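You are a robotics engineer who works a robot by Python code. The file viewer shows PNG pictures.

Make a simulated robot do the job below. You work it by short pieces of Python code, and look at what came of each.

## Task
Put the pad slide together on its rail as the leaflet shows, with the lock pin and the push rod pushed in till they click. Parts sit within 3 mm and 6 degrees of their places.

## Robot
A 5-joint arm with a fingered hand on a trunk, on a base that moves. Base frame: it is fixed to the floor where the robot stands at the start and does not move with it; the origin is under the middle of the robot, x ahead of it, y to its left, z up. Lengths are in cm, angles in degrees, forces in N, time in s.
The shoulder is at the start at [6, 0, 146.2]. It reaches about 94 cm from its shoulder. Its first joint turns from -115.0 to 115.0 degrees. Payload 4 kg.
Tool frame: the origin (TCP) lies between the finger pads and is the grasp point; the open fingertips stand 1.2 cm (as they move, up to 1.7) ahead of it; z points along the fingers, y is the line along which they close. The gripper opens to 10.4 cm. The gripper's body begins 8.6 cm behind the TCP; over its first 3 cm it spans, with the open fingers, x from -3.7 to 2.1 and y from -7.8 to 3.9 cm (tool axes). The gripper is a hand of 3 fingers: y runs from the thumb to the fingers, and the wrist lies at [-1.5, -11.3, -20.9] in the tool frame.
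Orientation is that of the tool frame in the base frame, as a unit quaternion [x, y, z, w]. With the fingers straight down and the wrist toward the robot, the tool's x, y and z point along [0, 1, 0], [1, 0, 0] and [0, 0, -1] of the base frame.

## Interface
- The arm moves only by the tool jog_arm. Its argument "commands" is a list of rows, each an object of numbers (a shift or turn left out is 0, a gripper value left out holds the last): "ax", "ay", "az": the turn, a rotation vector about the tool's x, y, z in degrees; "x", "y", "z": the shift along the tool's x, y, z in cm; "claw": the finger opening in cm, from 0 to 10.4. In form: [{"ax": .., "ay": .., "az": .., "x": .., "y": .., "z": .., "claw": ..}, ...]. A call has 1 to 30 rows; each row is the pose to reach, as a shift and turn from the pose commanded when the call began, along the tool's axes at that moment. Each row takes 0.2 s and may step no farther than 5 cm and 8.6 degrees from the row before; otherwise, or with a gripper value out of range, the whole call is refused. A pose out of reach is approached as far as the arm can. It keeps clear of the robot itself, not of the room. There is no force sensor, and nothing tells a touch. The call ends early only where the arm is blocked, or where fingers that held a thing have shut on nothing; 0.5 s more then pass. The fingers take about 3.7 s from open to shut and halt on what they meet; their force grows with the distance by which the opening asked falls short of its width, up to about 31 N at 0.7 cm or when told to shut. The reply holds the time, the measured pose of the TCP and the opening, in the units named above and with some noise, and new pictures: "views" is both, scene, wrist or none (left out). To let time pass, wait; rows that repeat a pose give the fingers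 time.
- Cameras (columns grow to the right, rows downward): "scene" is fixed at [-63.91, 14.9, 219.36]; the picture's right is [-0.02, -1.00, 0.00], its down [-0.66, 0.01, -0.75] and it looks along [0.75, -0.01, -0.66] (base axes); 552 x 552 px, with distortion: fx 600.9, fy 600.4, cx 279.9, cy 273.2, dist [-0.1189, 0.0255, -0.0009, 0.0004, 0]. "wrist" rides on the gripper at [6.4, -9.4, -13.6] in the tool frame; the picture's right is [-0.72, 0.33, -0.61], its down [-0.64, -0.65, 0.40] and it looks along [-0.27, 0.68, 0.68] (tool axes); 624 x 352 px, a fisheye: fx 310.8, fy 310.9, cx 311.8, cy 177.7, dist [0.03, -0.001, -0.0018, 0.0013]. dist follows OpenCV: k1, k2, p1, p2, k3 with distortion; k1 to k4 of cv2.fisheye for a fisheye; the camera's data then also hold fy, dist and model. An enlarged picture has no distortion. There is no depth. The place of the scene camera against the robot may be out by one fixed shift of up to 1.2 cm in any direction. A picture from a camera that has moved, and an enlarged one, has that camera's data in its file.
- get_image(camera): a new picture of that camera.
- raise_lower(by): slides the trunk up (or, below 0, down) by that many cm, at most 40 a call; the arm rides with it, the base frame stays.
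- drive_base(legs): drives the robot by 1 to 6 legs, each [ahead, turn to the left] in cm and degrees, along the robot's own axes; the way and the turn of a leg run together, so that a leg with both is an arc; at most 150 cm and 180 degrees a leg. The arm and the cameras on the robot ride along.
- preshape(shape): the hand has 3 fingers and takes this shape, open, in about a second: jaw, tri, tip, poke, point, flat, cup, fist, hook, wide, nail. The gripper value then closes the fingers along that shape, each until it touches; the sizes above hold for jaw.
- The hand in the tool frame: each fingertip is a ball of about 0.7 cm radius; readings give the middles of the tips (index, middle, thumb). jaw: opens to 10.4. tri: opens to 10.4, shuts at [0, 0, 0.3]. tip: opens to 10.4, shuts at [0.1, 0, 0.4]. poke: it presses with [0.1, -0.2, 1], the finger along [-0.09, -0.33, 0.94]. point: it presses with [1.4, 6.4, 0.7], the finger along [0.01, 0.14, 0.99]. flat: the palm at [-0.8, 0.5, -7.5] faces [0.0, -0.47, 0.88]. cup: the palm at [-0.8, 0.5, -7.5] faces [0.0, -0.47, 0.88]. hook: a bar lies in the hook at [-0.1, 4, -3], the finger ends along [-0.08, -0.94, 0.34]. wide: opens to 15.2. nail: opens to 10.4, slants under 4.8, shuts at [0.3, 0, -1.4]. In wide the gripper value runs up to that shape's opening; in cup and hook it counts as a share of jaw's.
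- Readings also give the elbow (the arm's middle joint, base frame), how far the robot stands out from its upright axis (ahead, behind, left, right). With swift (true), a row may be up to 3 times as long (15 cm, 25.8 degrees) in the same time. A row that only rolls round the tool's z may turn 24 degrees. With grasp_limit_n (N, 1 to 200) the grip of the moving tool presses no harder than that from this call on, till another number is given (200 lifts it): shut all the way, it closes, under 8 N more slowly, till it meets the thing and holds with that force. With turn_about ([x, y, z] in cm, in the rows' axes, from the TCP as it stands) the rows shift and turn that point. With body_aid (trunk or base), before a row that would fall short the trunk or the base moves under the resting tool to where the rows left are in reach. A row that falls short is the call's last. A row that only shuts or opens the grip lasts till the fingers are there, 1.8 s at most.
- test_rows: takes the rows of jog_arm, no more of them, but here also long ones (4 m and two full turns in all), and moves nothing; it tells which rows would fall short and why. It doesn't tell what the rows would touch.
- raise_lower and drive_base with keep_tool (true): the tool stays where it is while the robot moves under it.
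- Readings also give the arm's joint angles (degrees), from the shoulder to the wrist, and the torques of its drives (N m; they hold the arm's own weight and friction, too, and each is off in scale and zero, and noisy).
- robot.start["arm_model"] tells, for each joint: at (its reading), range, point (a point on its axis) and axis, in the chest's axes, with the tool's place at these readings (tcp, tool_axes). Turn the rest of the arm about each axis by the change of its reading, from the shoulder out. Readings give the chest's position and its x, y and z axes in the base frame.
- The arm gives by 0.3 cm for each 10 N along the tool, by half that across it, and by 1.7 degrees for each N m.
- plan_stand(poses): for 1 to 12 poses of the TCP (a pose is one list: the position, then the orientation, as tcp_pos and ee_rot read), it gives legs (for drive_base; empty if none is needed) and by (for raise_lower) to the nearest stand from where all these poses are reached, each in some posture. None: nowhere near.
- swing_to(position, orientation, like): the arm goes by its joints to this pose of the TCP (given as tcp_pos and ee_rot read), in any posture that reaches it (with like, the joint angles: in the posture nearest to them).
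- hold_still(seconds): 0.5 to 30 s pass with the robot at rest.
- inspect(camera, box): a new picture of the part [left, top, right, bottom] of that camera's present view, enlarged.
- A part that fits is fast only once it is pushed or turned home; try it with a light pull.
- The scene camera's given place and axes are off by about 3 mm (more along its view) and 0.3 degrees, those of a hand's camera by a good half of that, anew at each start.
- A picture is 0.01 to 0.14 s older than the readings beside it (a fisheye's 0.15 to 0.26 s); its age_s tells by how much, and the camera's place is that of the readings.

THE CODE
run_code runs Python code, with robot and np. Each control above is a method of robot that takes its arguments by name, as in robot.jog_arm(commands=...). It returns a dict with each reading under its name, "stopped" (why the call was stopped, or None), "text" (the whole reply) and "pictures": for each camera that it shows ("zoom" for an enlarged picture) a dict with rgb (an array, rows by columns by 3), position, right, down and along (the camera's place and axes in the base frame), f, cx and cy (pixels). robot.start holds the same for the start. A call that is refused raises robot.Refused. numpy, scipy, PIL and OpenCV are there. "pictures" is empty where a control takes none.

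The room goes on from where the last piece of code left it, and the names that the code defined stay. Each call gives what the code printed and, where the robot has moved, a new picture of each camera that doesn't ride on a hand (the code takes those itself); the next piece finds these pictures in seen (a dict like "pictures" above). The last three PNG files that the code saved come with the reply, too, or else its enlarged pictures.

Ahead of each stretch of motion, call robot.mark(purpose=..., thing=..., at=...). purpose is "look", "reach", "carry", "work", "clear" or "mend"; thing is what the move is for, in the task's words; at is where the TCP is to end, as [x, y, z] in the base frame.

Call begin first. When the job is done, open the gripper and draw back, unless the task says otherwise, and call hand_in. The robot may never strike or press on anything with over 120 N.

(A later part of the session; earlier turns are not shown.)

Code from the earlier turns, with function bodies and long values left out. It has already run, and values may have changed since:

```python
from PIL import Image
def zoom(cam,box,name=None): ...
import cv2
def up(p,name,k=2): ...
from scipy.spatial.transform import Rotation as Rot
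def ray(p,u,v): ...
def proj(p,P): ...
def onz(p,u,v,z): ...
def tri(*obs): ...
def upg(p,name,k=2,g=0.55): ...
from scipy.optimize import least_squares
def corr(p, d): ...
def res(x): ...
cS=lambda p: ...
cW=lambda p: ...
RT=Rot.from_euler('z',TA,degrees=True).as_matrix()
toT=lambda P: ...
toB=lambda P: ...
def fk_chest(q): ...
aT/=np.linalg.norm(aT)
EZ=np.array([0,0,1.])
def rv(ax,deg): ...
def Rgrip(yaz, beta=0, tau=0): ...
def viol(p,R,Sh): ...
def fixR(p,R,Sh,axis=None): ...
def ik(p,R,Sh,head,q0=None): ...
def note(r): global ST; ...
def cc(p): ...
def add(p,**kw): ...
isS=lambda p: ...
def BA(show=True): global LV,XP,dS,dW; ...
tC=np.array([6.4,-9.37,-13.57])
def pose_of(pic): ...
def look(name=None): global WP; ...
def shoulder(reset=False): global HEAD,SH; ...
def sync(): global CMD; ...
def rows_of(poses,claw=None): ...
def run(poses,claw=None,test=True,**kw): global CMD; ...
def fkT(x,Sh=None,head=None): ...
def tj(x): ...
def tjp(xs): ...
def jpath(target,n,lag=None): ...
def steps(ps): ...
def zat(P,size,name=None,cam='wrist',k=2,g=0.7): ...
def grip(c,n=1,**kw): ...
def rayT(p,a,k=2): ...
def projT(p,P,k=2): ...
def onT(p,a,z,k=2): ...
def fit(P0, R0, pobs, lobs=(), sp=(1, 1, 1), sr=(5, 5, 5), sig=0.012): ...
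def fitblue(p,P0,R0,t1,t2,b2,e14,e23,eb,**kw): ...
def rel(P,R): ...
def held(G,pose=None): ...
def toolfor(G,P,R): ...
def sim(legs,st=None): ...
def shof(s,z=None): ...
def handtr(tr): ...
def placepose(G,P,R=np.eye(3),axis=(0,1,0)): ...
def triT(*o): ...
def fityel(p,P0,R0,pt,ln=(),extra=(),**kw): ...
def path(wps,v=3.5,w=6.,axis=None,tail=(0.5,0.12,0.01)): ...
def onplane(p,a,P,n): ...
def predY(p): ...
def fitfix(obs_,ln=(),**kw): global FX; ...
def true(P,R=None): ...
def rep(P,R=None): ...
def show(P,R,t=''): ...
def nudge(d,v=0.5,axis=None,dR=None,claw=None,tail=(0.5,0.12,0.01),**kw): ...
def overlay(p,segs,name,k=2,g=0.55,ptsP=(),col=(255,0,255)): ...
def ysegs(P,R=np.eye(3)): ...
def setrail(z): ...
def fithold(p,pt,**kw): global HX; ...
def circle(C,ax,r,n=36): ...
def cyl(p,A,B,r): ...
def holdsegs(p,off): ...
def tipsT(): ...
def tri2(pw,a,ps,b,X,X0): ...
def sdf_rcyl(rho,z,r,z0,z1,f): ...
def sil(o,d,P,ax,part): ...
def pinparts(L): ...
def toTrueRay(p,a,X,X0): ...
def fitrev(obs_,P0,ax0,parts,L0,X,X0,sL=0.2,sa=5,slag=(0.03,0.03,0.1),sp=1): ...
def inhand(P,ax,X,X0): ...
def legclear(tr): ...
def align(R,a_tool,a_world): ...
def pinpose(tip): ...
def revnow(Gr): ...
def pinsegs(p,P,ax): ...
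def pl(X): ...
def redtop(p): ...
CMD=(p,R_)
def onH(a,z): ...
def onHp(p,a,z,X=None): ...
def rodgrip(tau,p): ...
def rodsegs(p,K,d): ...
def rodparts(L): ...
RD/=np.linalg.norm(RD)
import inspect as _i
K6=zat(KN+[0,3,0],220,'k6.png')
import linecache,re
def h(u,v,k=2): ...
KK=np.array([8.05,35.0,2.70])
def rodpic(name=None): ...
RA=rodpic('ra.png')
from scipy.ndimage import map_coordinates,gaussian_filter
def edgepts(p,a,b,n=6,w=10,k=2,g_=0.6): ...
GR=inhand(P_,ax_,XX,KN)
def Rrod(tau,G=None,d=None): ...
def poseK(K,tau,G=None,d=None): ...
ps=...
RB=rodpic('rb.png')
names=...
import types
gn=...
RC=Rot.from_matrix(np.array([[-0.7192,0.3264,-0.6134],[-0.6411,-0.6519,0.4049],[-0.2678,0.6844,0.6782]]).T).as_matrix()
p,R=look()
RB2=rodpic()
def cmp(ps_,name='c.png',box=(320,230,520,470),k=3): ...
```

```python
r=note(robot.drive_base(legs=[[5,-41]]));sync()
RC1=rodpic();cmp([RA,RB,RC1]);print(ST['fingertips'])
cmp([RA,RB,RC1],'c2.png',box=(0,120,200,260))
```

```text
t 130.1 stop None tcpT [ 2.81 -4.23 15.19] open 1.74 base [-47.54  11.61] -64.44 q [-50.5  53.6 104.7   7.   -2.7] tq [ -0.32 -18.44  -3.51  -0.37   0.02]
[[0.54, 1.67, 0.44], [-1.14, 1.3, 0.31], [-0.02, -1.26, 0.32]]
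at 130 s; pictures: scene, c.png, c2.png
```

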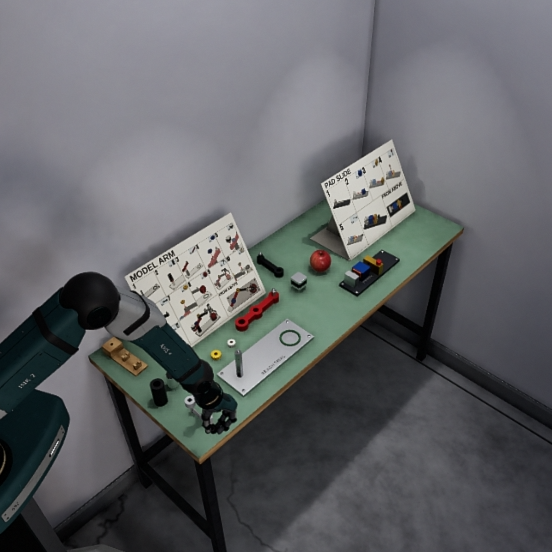

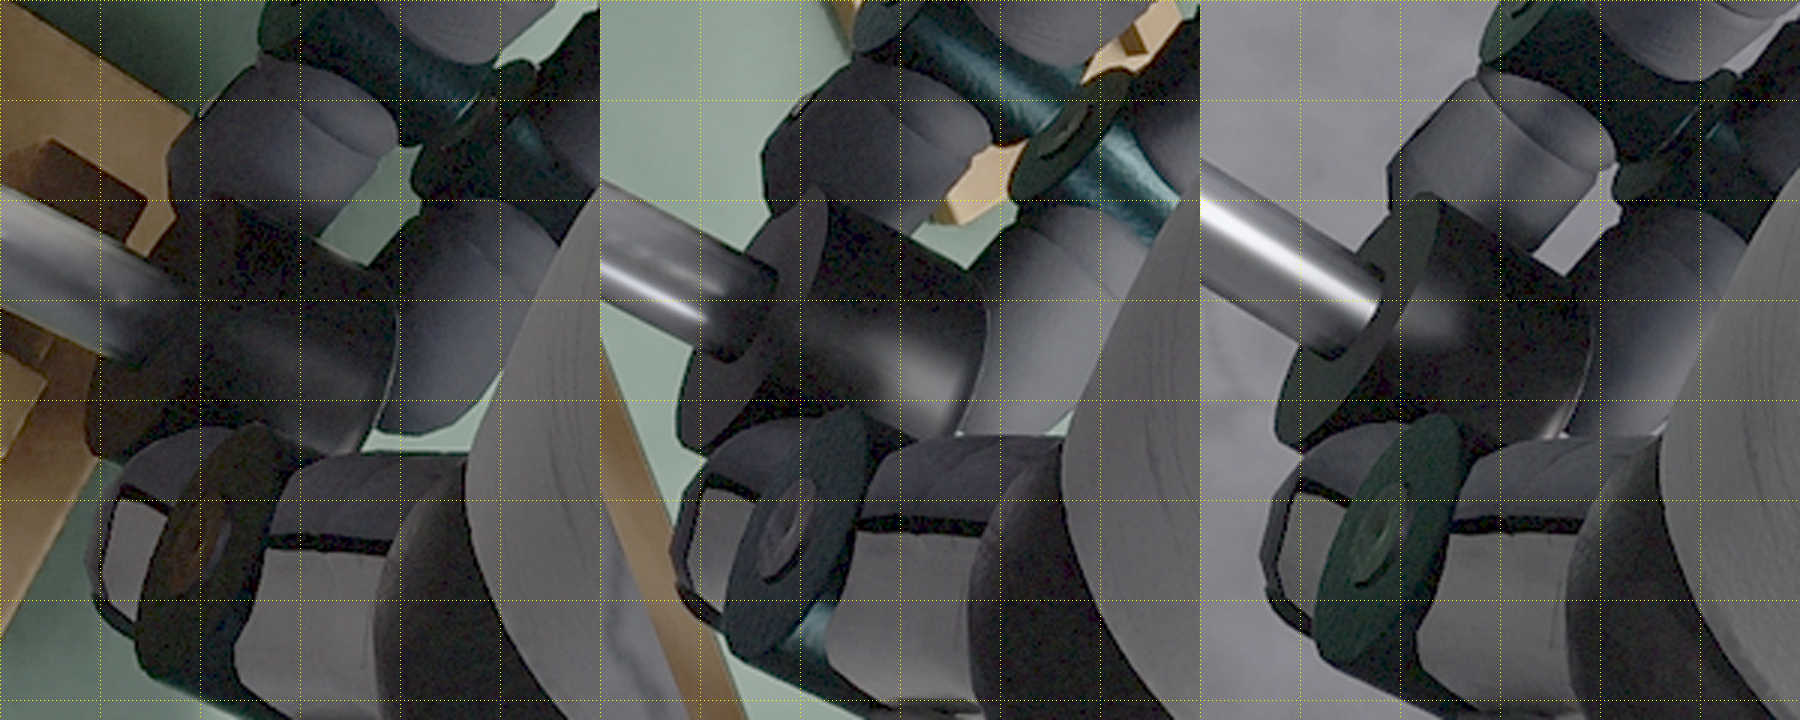

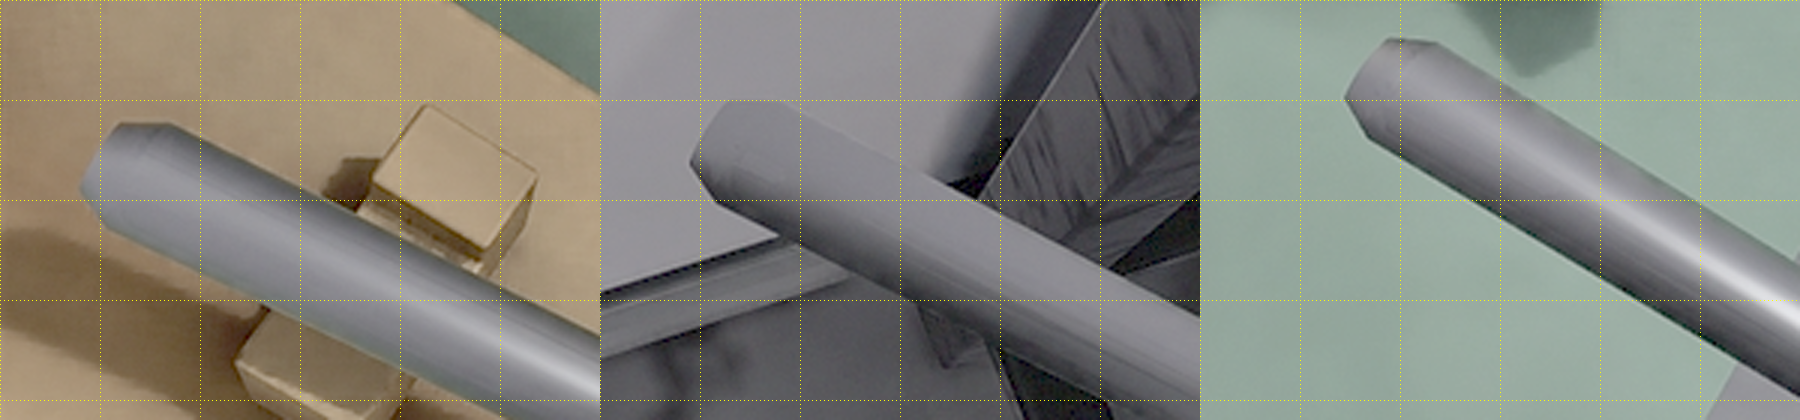

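```python
p,R=look()
upg(RC1,'rc1.png',2,0.5)
SC1=zat(p+R@np.array([3,0,0]),70,'sb.png',cam='scene')
```

```text
at 130 s; pictures: rc1.png, sb.png
```

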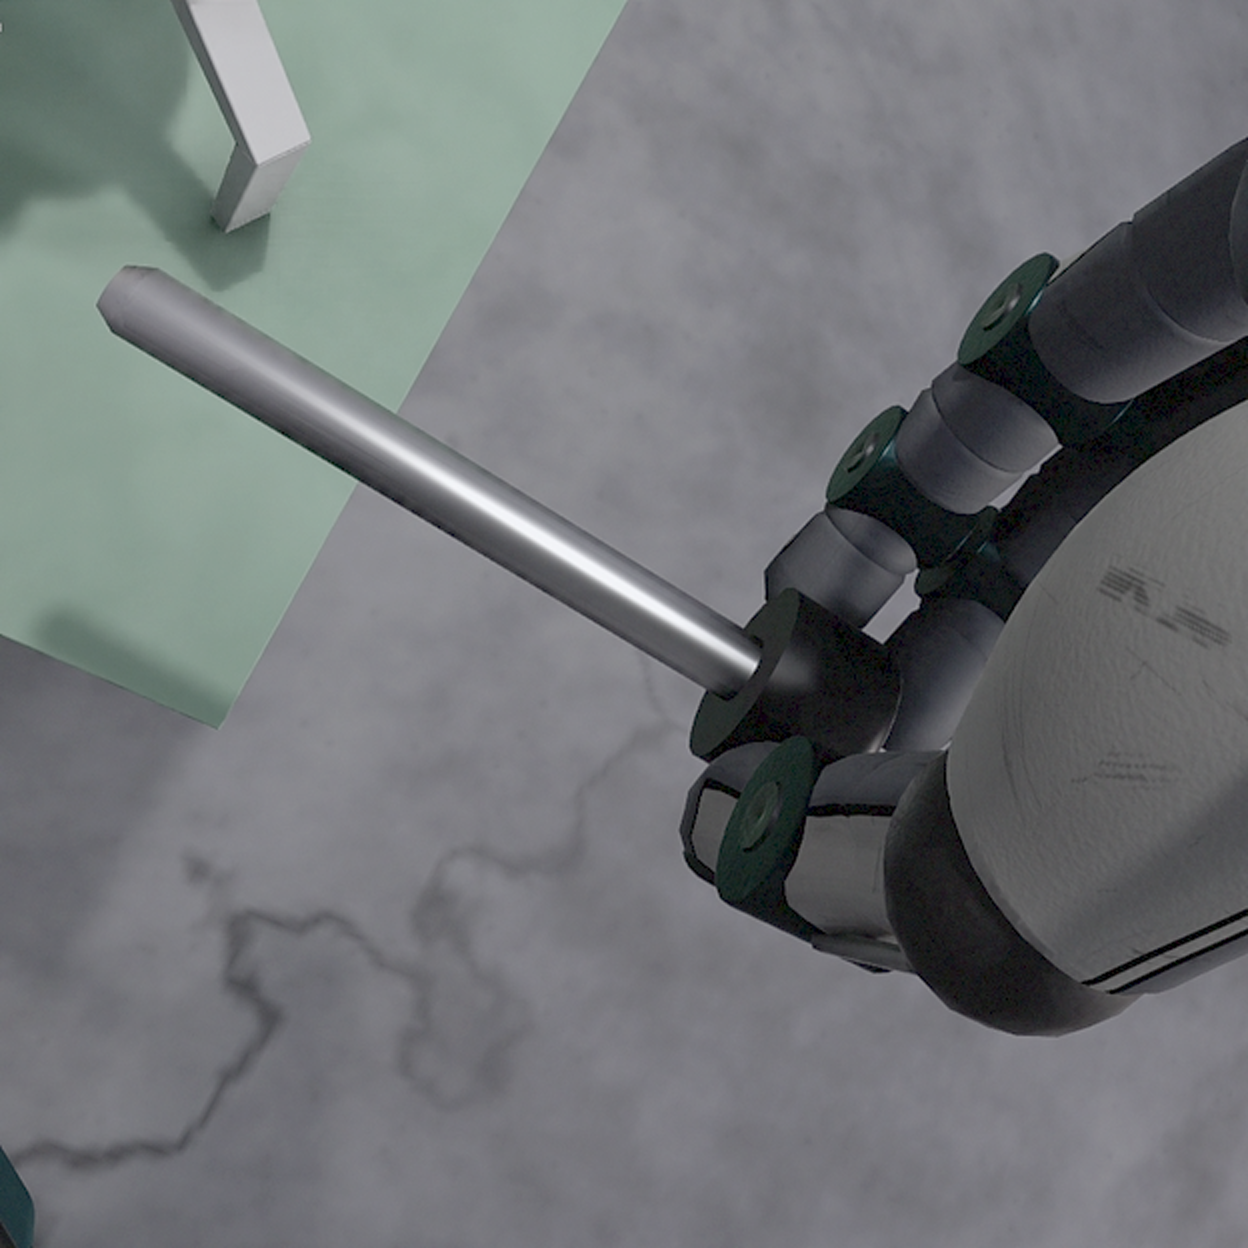

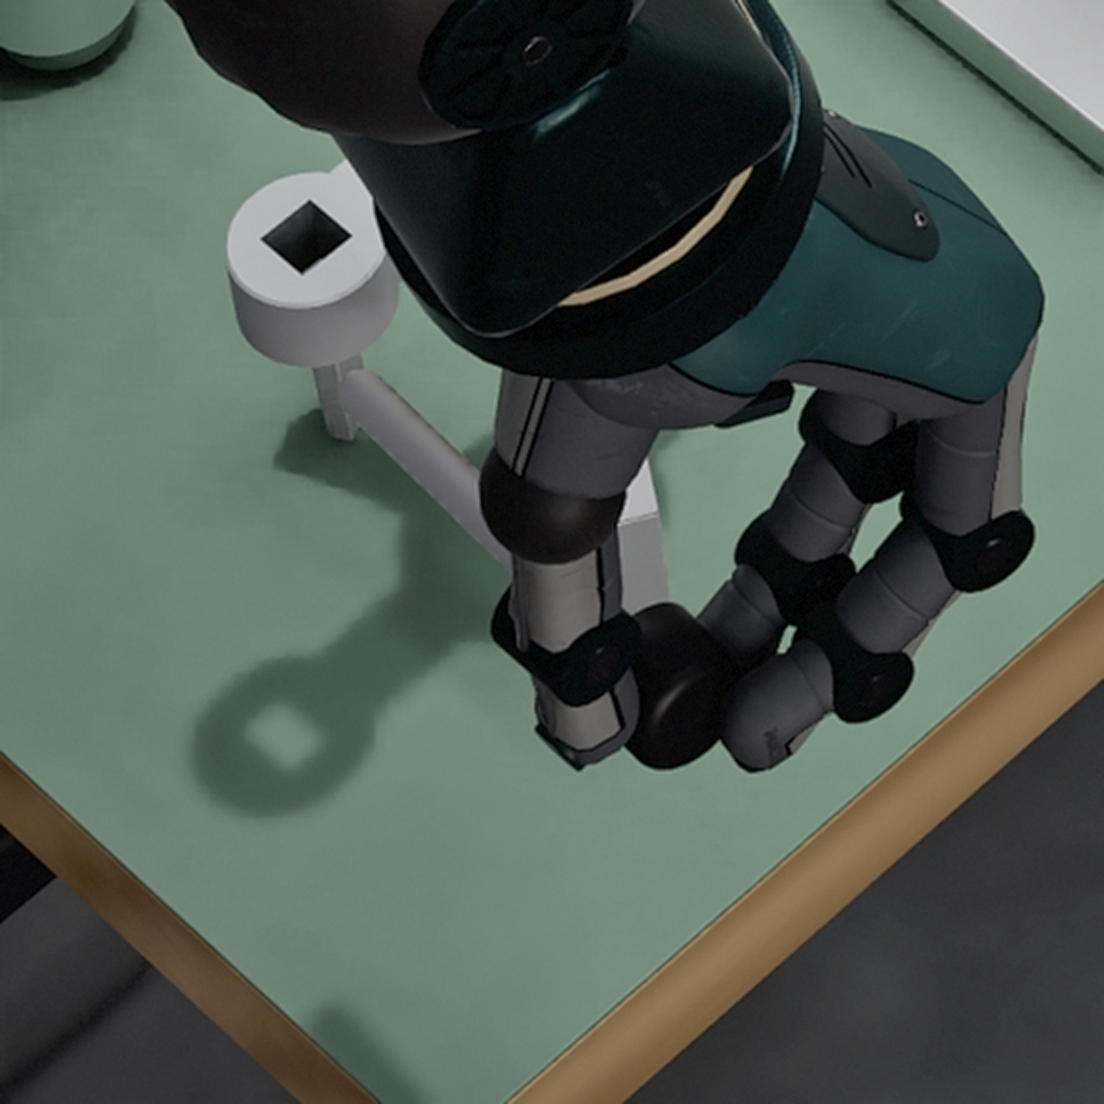

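```python
legs=[[33,0],[50,64]];tr=sim(legs);print(tr[-1],legclear(tr))
assert legclear(tr)>39.5
r=note(robot.drive_base(legs=legs));sync()
RC2=rodpic();cmp([RB,RC1,RC2]);print(ST['fingertips'])
cmp([RB,RC1,RC2],'c2.png',box=(0,80,200,260))
```

```text
[  6.74 -43.61  -0.44] 40.3987755387838
t 135.6 stop None tcpT [43.09 -5.48 15.31] open 1.75 base [  7.28 -43.88] 0.16 q [-50.6  53.6 104.7   7.   -2.7] tq [ -0.37 -18.24  -4.73  -0.32  -0.13]
[[0.53, 1.68, 0.31], [-1.14, 1.3, 0.31], [-0.11, -1.34, 0.15]]
at 136 s; pictures: scene, c.png, c2.png
```

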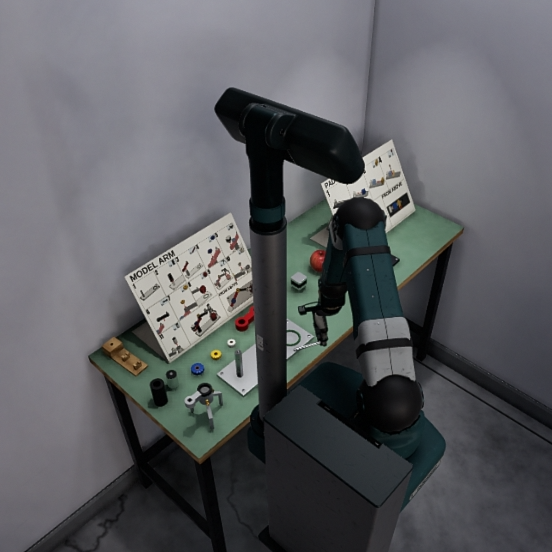

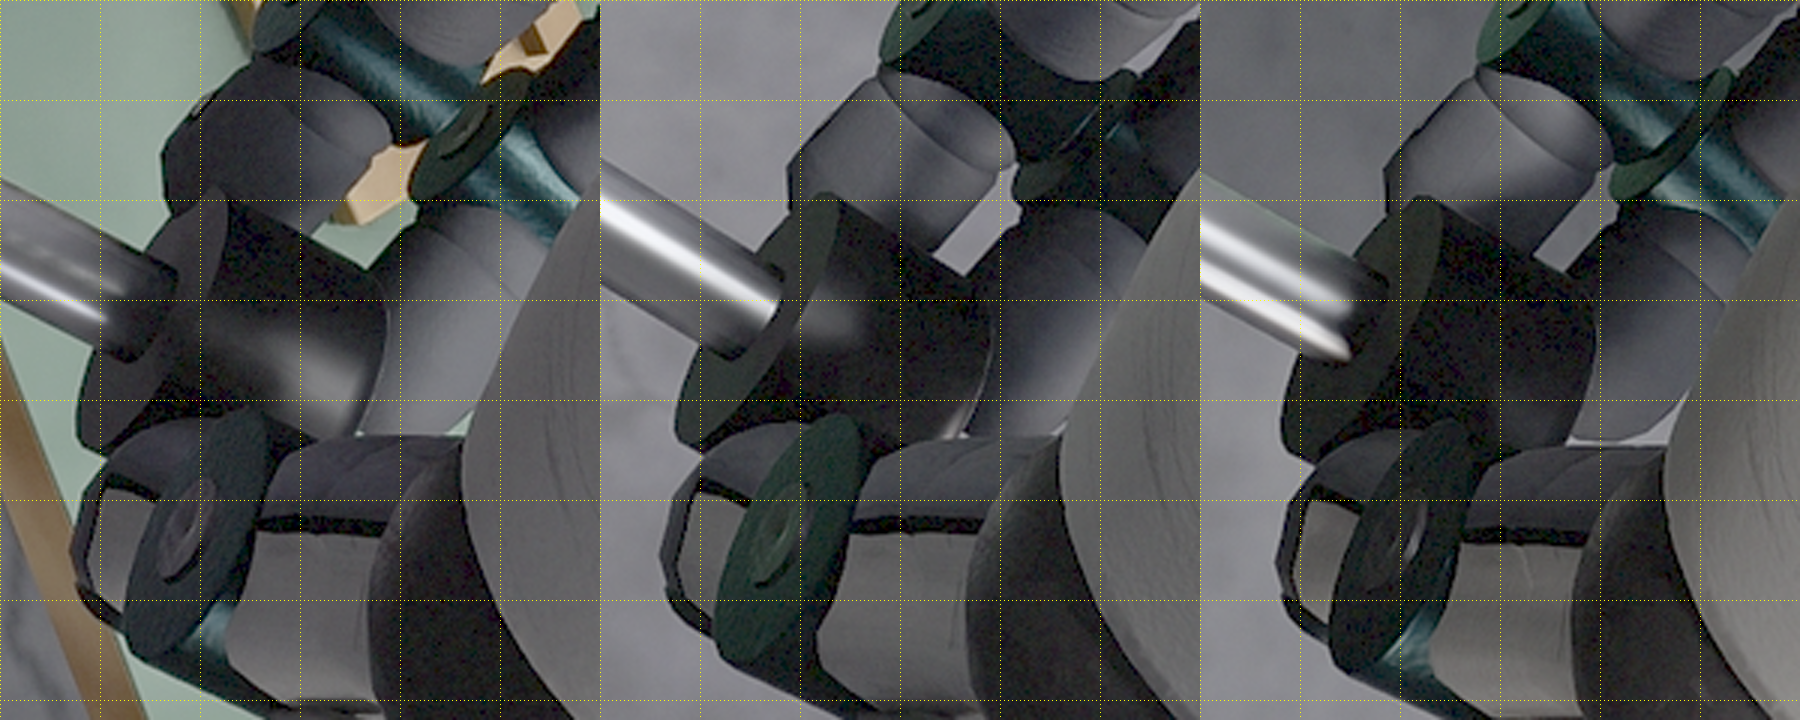

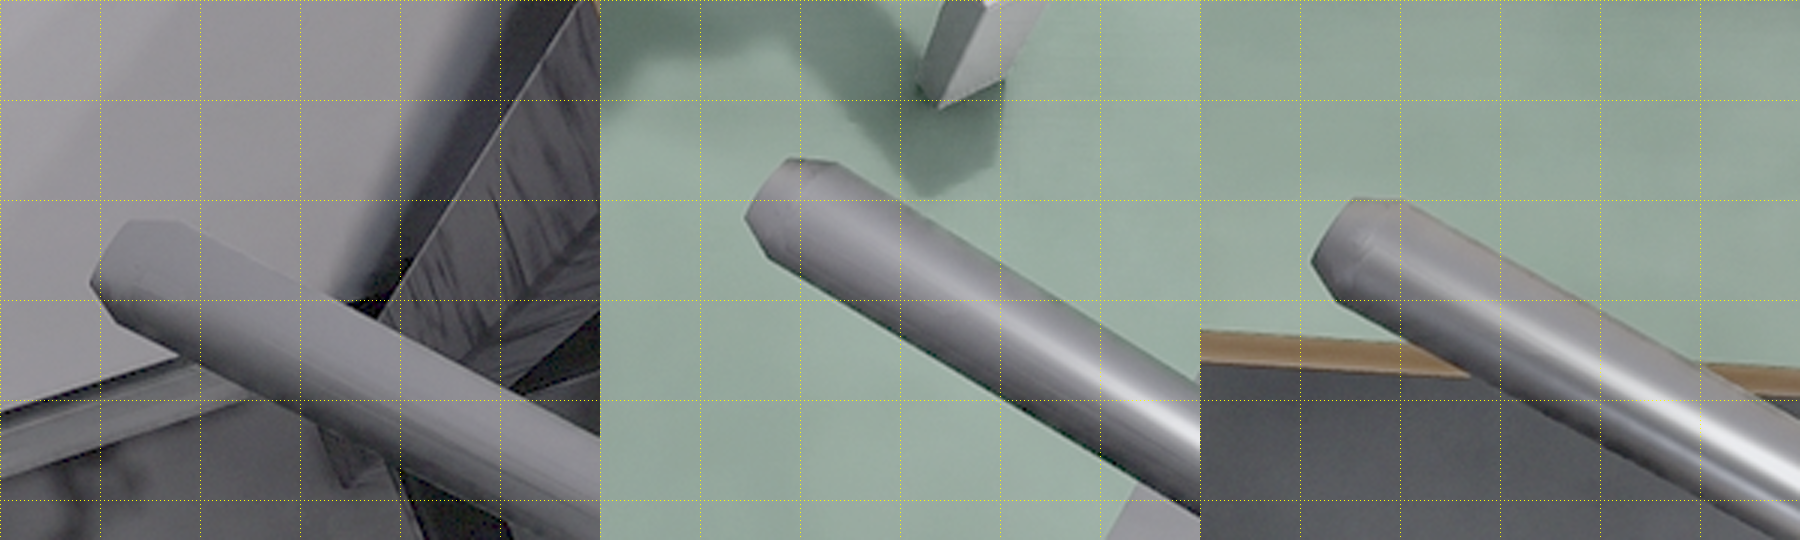

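```python
p,R=look()
upg(RC2,'rc1.png',2,0.5)
SC2=zat(p+R@np.array([4,0,0]),50,'sb.png',cam='scene')
```

```text
at 136 s; pictures: rc1.png, sb.png
```

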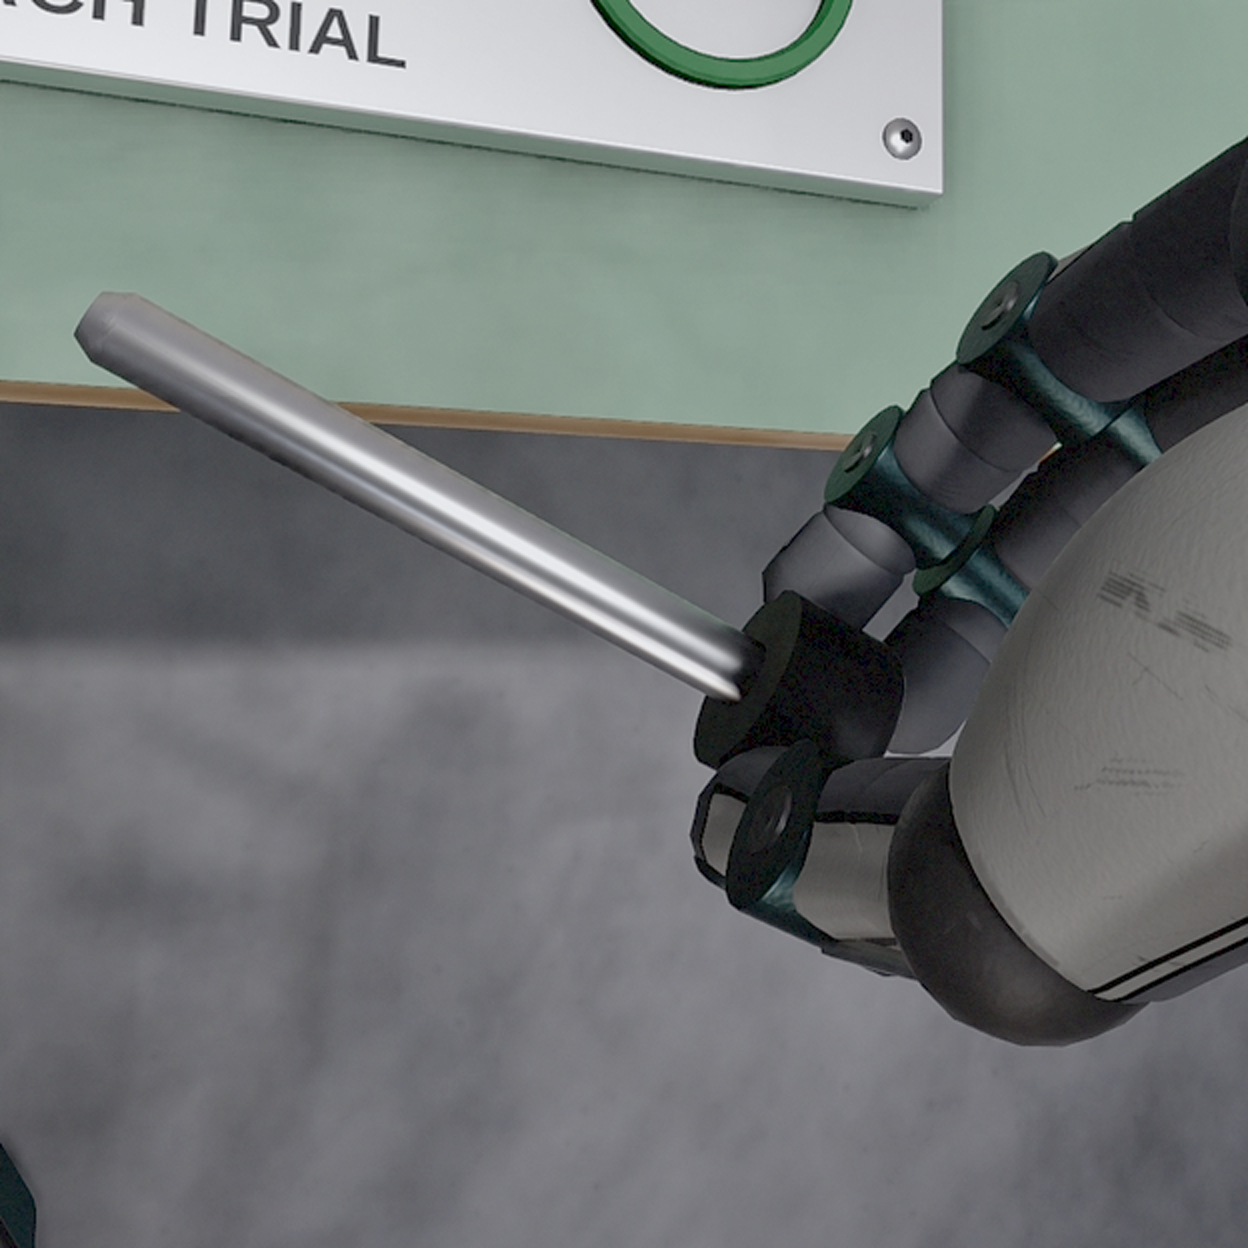

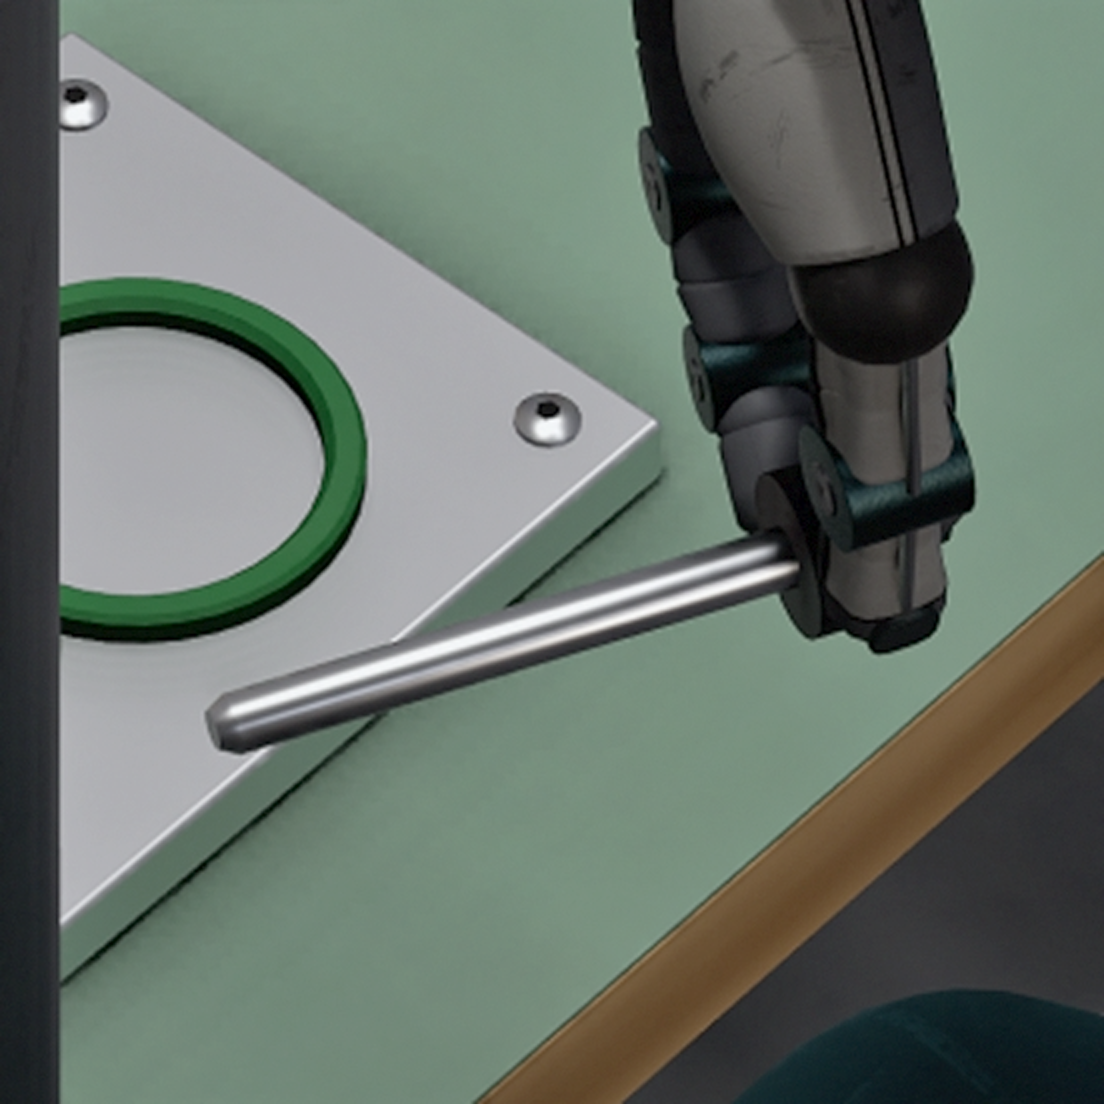

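```python
RM=dict(r=0.395,L=8.5,Rk=1.09,rt=0.27,ch=0.27)
def rodsamples(pic,P,ax,M):
    o=rayT(pic,(0,0))[0];w=o-P;zc=w@ax;w=w-zc*ax;D=np.linalg.norm(w);e1=w/D;e2=np.cross(ax,e1)
    pts=[];tan=[];kind=[]
    def side(r,zs,kd):
        ca=r/D;sa=np.sqrt(1-ca*ca)
        for sg in(1,-1):
            for z in zs: pts.append(P+z*ax+r*(ca*e1+sg*sa*e2));tan.append(ax);kind.append(kd)
    def rim(r,z,sgn,angs,kd):
        for a in np.radians(angs):
            pts.append(P+z*ax+r*(sgn*np.cos(a)*e1+np.sin(a)*e2));tan.append(-sgn*np.sin(a)*e1+np.cos(a)*e2);kind.append(kd)
    side(M['r'],np.linspace(1.5,7.9,20),'s');side(M['Rk'],np.linspace(-0.3,0.55,3),'k')
    rim(M['Rk'],0.775,-1 if zc>0.775 else 1,[-75,-65,-55,-45,-35,35,45,55,65,75],'f')
    rim(M['rt'],M['L'],-1 if zc>M['L'] else 1,[-35,-12,12,35],'t')
    return np.array(pts),np.array(tan),np.array(kind)
def edgefind(pic,q,t,w,g_=0.6,al=4):
    if '_g' not in pic: pic['_g']=gaussian_filter((pic['rgb']/255.)**g_,(0.7,0.7,0))
    im=pic['_g'];nn=np.c_[-t[:,1],t[:,0]];ss=np.arange(-w,w+.01,0.2);oo=np.linspace(-al,al,5)
    X=(q[:,None,None]+ss[None,:,None,None]*nn[:,None,None]+oo[None,None,:,None]*t[:,None,None]+.5)/2-.5
    prof=np.stack([map_coordinates(im[...,j],[X[...,1],X[...,0]],order=3,mode='nearest').mean(2) for j in range(3)],-1)
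    gr=np.linalg.norm(np.gradient(prof,axis=1),axis=2)/0.2;i=np.argmax(gr*(1-0.3*(ss/w)**2),1)
    st=gr[np.arange(len(q)),i]*((i>1)&(i<len(ss)-2))
    return q+ss[i][:,None]*nn,nn,st
def fitrod(pics,P0,ax0,free=(),ws=(16,8,4),prior=None,mask=None,show=None,slag=0.3,tf=None,verbose=True):
    # P in wrist (reported) frame; scene pictures see tf(P)+lag
    ax0=np.array(ax0,float);ax0/=np.linalg.norm(ax0);e1=np.cross(ax0,EZ);e1/=np.linalg.norm(e1);e2=np.cross(e1,ax0)
    def mk(x):
        ax=ax0+np.radians(x[3])*e1+np.radians(x[4])*e2;M=dict(RM)
        for i,k in enumerate(free): M[k]+=x[8+i]
        return P0+x[:3],ax/np.linalg.norm(ax),M
    def pr(pic,x):
        P,ax,M=mk(x)
        if isS(pic):
            if tf: P,ax=tf(P,ax)
            P=P+x[5:8]
        a,t,kd=rodsamples(pic,P,ax,M);q=projT(pic,a);t=projT(pic,a+0.01*t)-q
        return q,t/np.linalg.norm(t,axis=1)[:,None],kd,a
    x=np.zeros(8+len(free))
    for w in ws:
        E=[]
        for pic in pics:
            q,t,kd,a=pr(pic,x);e,nn,st=edgefind(pic,q,t,w);wt=np.clip(st/0.02,0,1)*(st>0.006)*(0.6 if isS(pic) else 1)
            if mask: wt=wt*mask(pic,q,kd,a)
            E.append((e,nn,wt))
        def f(x):
            P,ax,M=mk(x)
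            rr=np.concatenate([((pr(pic,x)[0]-e)*nn).sum(1)*wt/0.6 for pic,(e,nn,wt) in zip(pics,E)])
            c=w/3;rr=np.sign(rr)*c*np.sqrt(np.log1p((rr/c)**2))
            return np.r_[rr,x[5:8]/np.array(slag),x[:3]/2,x[3:5]/20,prior(P,ax) if prior else []]
        s=least_squares(f,x+1e-4,jac=lambda x:np.stack([(f(x+d)-f(x-d))/2e-4 for d in 1e-4*np.eye(len(x))],1));x=s.x
    P,ax,M=mk(x)
    if verbose: print('P',P,'ax',ax.round(3).tolist(),'tip',P+M['L']*ax,'lag',x[5:8],{k:round(M[k],3) for k in free},'rms',np.sqrt(np.mean(s.fun**2)).round(2),'sd',np.sqrt(np.diag(np.linalg.pinv(s.jac.T@s.jac)))[:5])
    if show:
        for i,(pic,(e,nn,wt)) in enumerate(zip(pics,E)):
            im=cv2.resize((255*(pic['rgb']/255.)**0.55).astype(np.uint8),None,fx=2,fy=2,interpolation=cv2.INTER_CUBIC)
            for a,b,w_ in zip(pr(pic,x)[0],e,wt):
                if w_>0: cv2.circle(im,tuple(np.round(b*16).astype(int)),50,(0,255,255),1,cv2.LINE_AA,4)
                cv2.circle(im,tuple(np.round(a*16).astype(int)),20,(255,0,0),-1,cv2.LINE_AA,4)
            Image.fromarray(im).save(f'{show}{i}.png')
    return P,ax,M
def inh(P,ax):
    p,R=pose_of(WP);G=(R.T@(P-p),R.T@ax);print(' in hand',G[0],G[1].round(3).tolist(),'roll-axis angle',np.degrees(np.arcsin(G[1]@aT)).round(1));return G
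fitrod([K6],KK,RD,free=('r','L','Rk'),prior=lambda P,ax:[(P[2]-2.7)/0.01],show='f')
K_,d_=revnow(GR)
Pq,aq,Mq=fitrod([RC2],K_,d_,ws=(34,16,8,4),show='g');inh(Pq,aq)
```

```text
P [ 8.09 35.13  2.7 ] ax [-0.036, 0.999, -0.004] tip [ 7.79 43.5   2.66] lag [0. 0. 0.] {'r': np.float64(0.398), 'L': np.float64(8.382), 'Rk': np.float64(1.073)} rms 0.73 sd [0.   0.01 0.01 0.17 0.99]
P [42.92 -5.   14.55] ax [-0.874, 0.445, -0.194] tip [35.49 -1.23 12.89] lag [0. 0. 0.] {} rms 0.89 sd [0.03 0.01 0.05 0.13 0.82]
 in hand [0.38 0.54 0.67] [0.969, -0.088, 0.231] roll-axis angle 7.6
at 136 s; pictures: f0.png, g0.png
```

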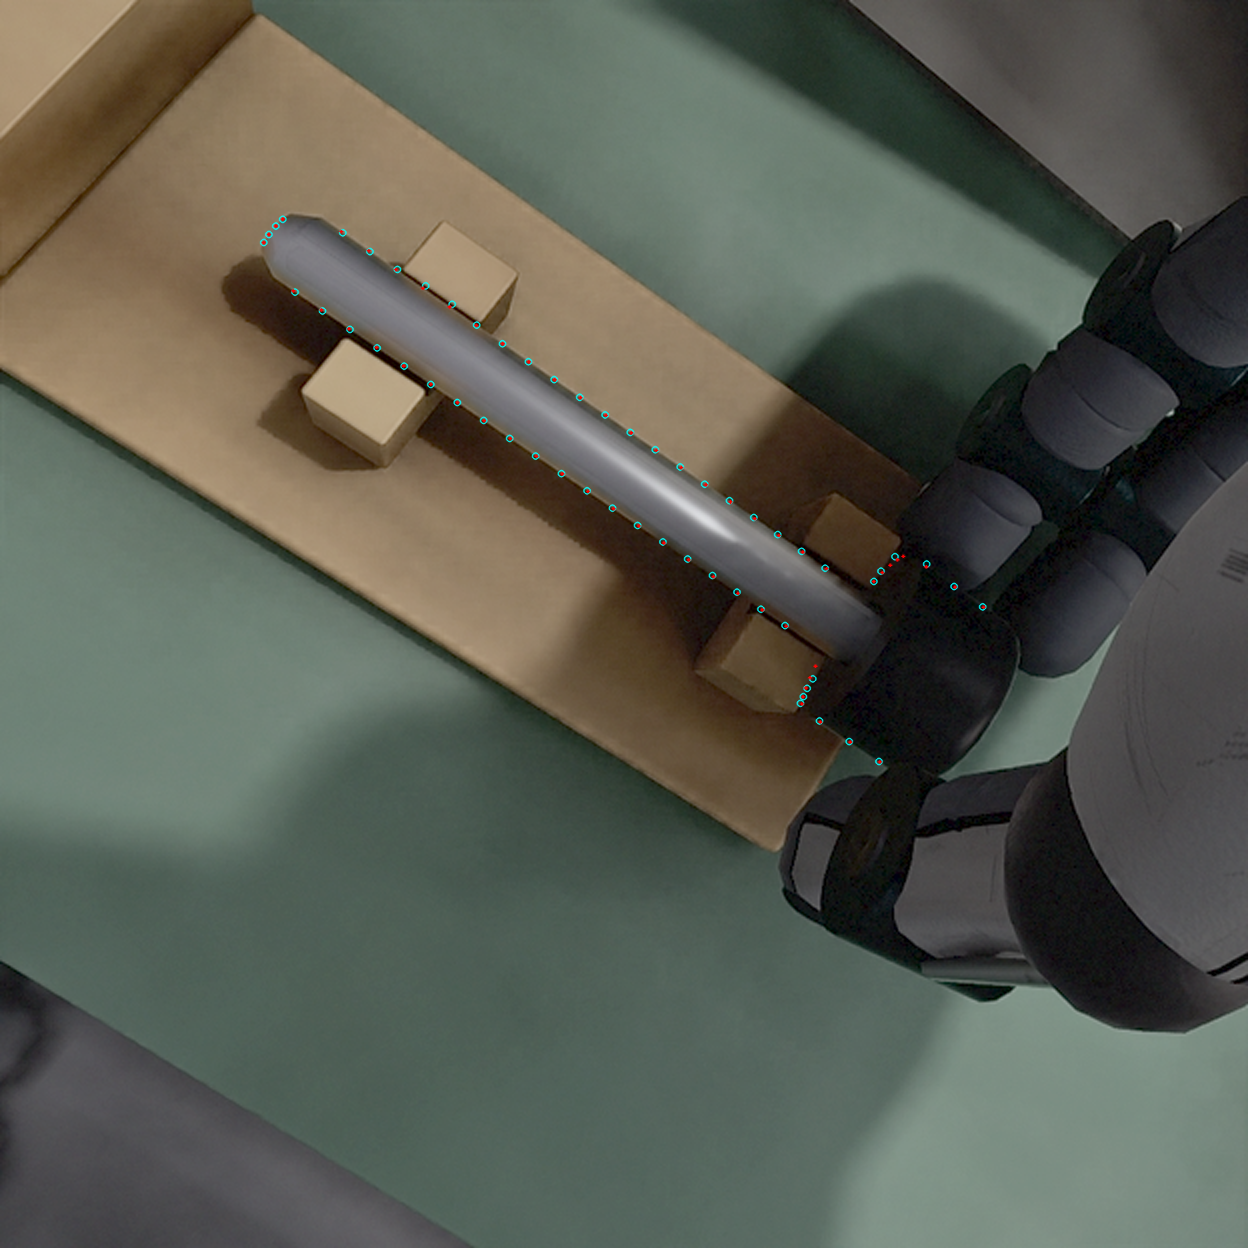

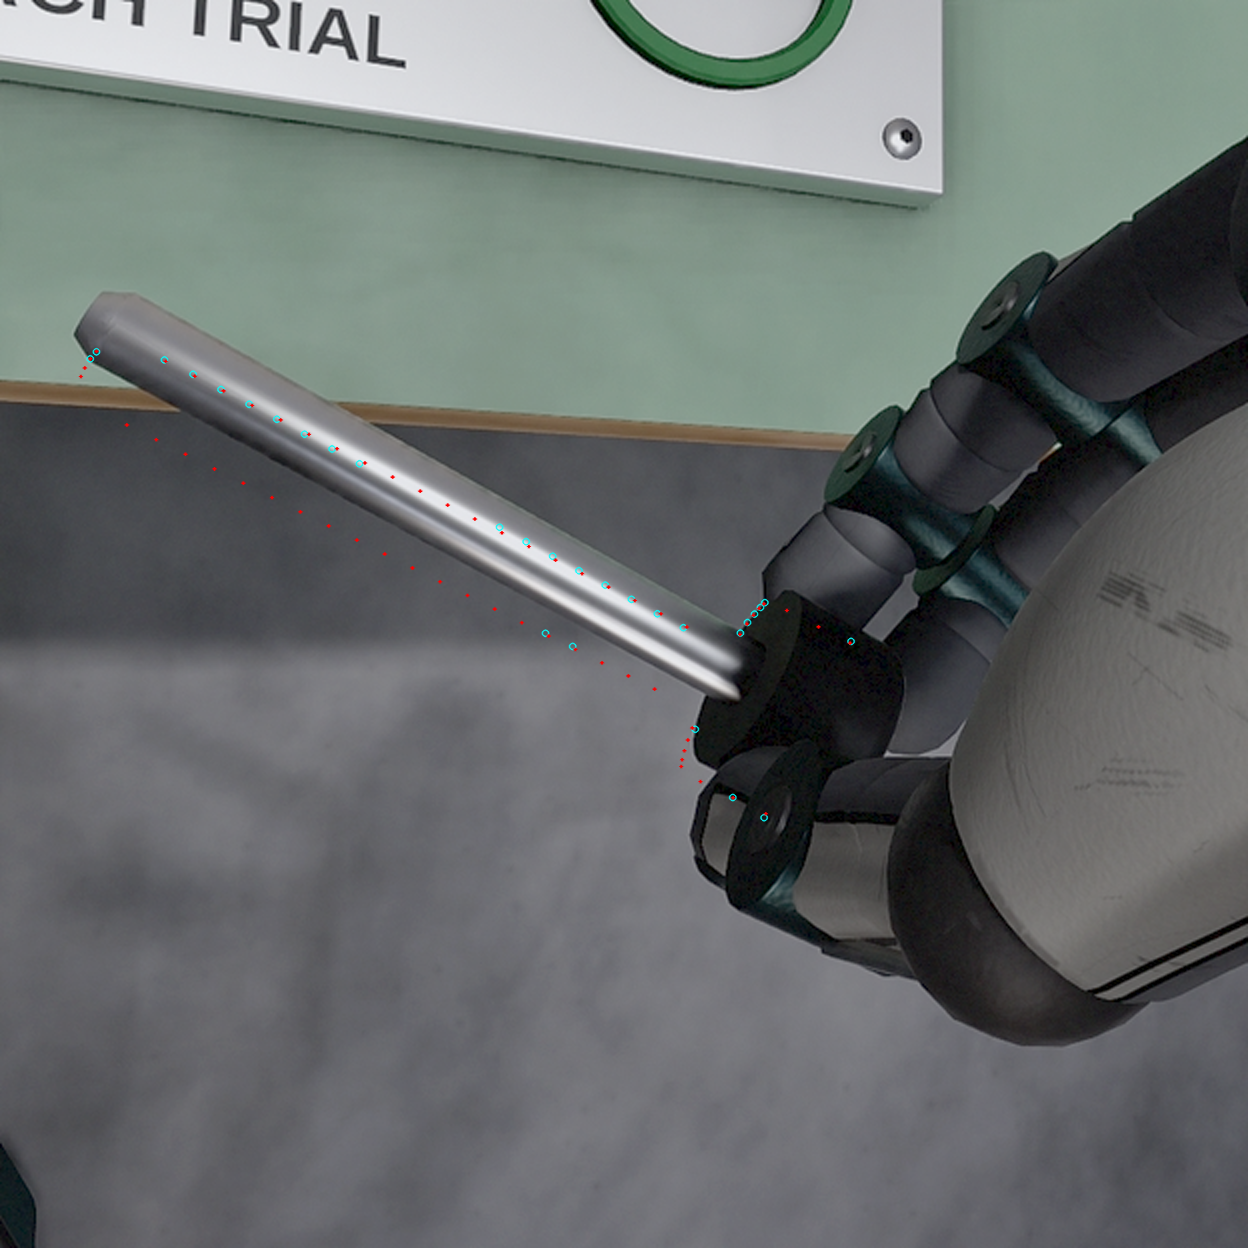

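```python
RM.update(r=0.398,L=8.39,Rk=1.085)
def init(pic,tippx,basepx,depth=17.6):
    o,d=rayT(pic,basepx);d=d/np.linalg.norm(d);B=o+depth*d
    o,d=rayT(pic,tippx);d=d/np.linalg.norm(d);Ls=RM['L']-0.775
    s0=(B-o)@d;hq=np.linalg.norm(o+s0*d-B);s=s0+np.sqrt(max(Ls**2-hq**2,0))
    ax=(o+s*d-B);ax/=np.linalg.norm(ax);return B-0.775*ax,ax
print(np.linalg.norm(GR[0]+0.775*GR[1]-tC))
RZ=np.stack([RC2['right'],RC2['down'],RC2['along']],1);RZt=(RT@pose_of(WP)[1]).T@RZ
def poseZ(pic):
    Rb=Rot.from_matrix(np.stack([pic['right'],pic['down'],pic['along']],1)@RZt.T).as_matrix();return toT(pic['position']-Rb@tC),RT.T@Rb
def nothumb(pic,q,kd,a): return ~((kd=='k')&(q[:,1]>q[kd=='k',1].mean())) if not isS(pic) else (kd!='k')
for pic,tp,bp in ((RA,(66,345),(745,674)),(RB,(72,326),(738,668)),(RC1,(110,285),(742,668)),(RC2,(87,313),(745,672))):
    Pq,aq,Mq=fitrod([pic],*init(pic,tp,bp),ws=(8,5,4),show='g',mask=nothumb)
    p,R=poseZ(pic);print('   ',R.T@(Pq-p),(R.T@aq).round(3).tolist(),np.degrees(np.arcsin(R.T@aq@aT)).round(1))
overlay(SC2,rodsegs(SC2,Pq,aq),'o2.png')
```

```text
17.68184447413419
P [ 8.11 35.2   4.37] ax [-0.183, 0.983, 0.025] tip [ 6.58 43.45  4.58] lag [0. 0. 0.] {} rms 0.82 sd [0.01 0.01 0.02 0.1  0.68]
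    [ 0.54  0.36 -0.02] [0.977, -0.162, 0.142] 0.9
P [-2.79 36.87 15.04] ax [-0.649, 0.757, -0.07] tip [-8.24 43.23 14.46] lag [0. 0. 0.] {} rms 0.79 sd [0.01 0.01 0.02 0.1  0.69]
    [0.56 0.4  0.07] [0.981, -0.15, 0.121] 0.4
P [ 3.13 -3.53 15.32] ax [0.09, 0.989, -0.121] tip [ 3.88  4.77 14.31] lag [0. 0. 0.] {} rms 0.81 sd [0.01 0.02 0.03 0.14 0.77]
    [0.57 0.33 0.01] [0.988, -0.059, 0.141] 4.4
P [42.84 -4.86 15.24] ax [-0.882, 0.465, -0.078] tip [35.44 -0.96 14.58] lag [0. 0. 0.] {} rms 0.7 sd [0.01 0.   0.02 0.1  0.61]
    [0.52 0.33 0.  ] [0.985, -0.121, 0.119] 1.2
at 136 s; pictures: g0.png, o2.png
```

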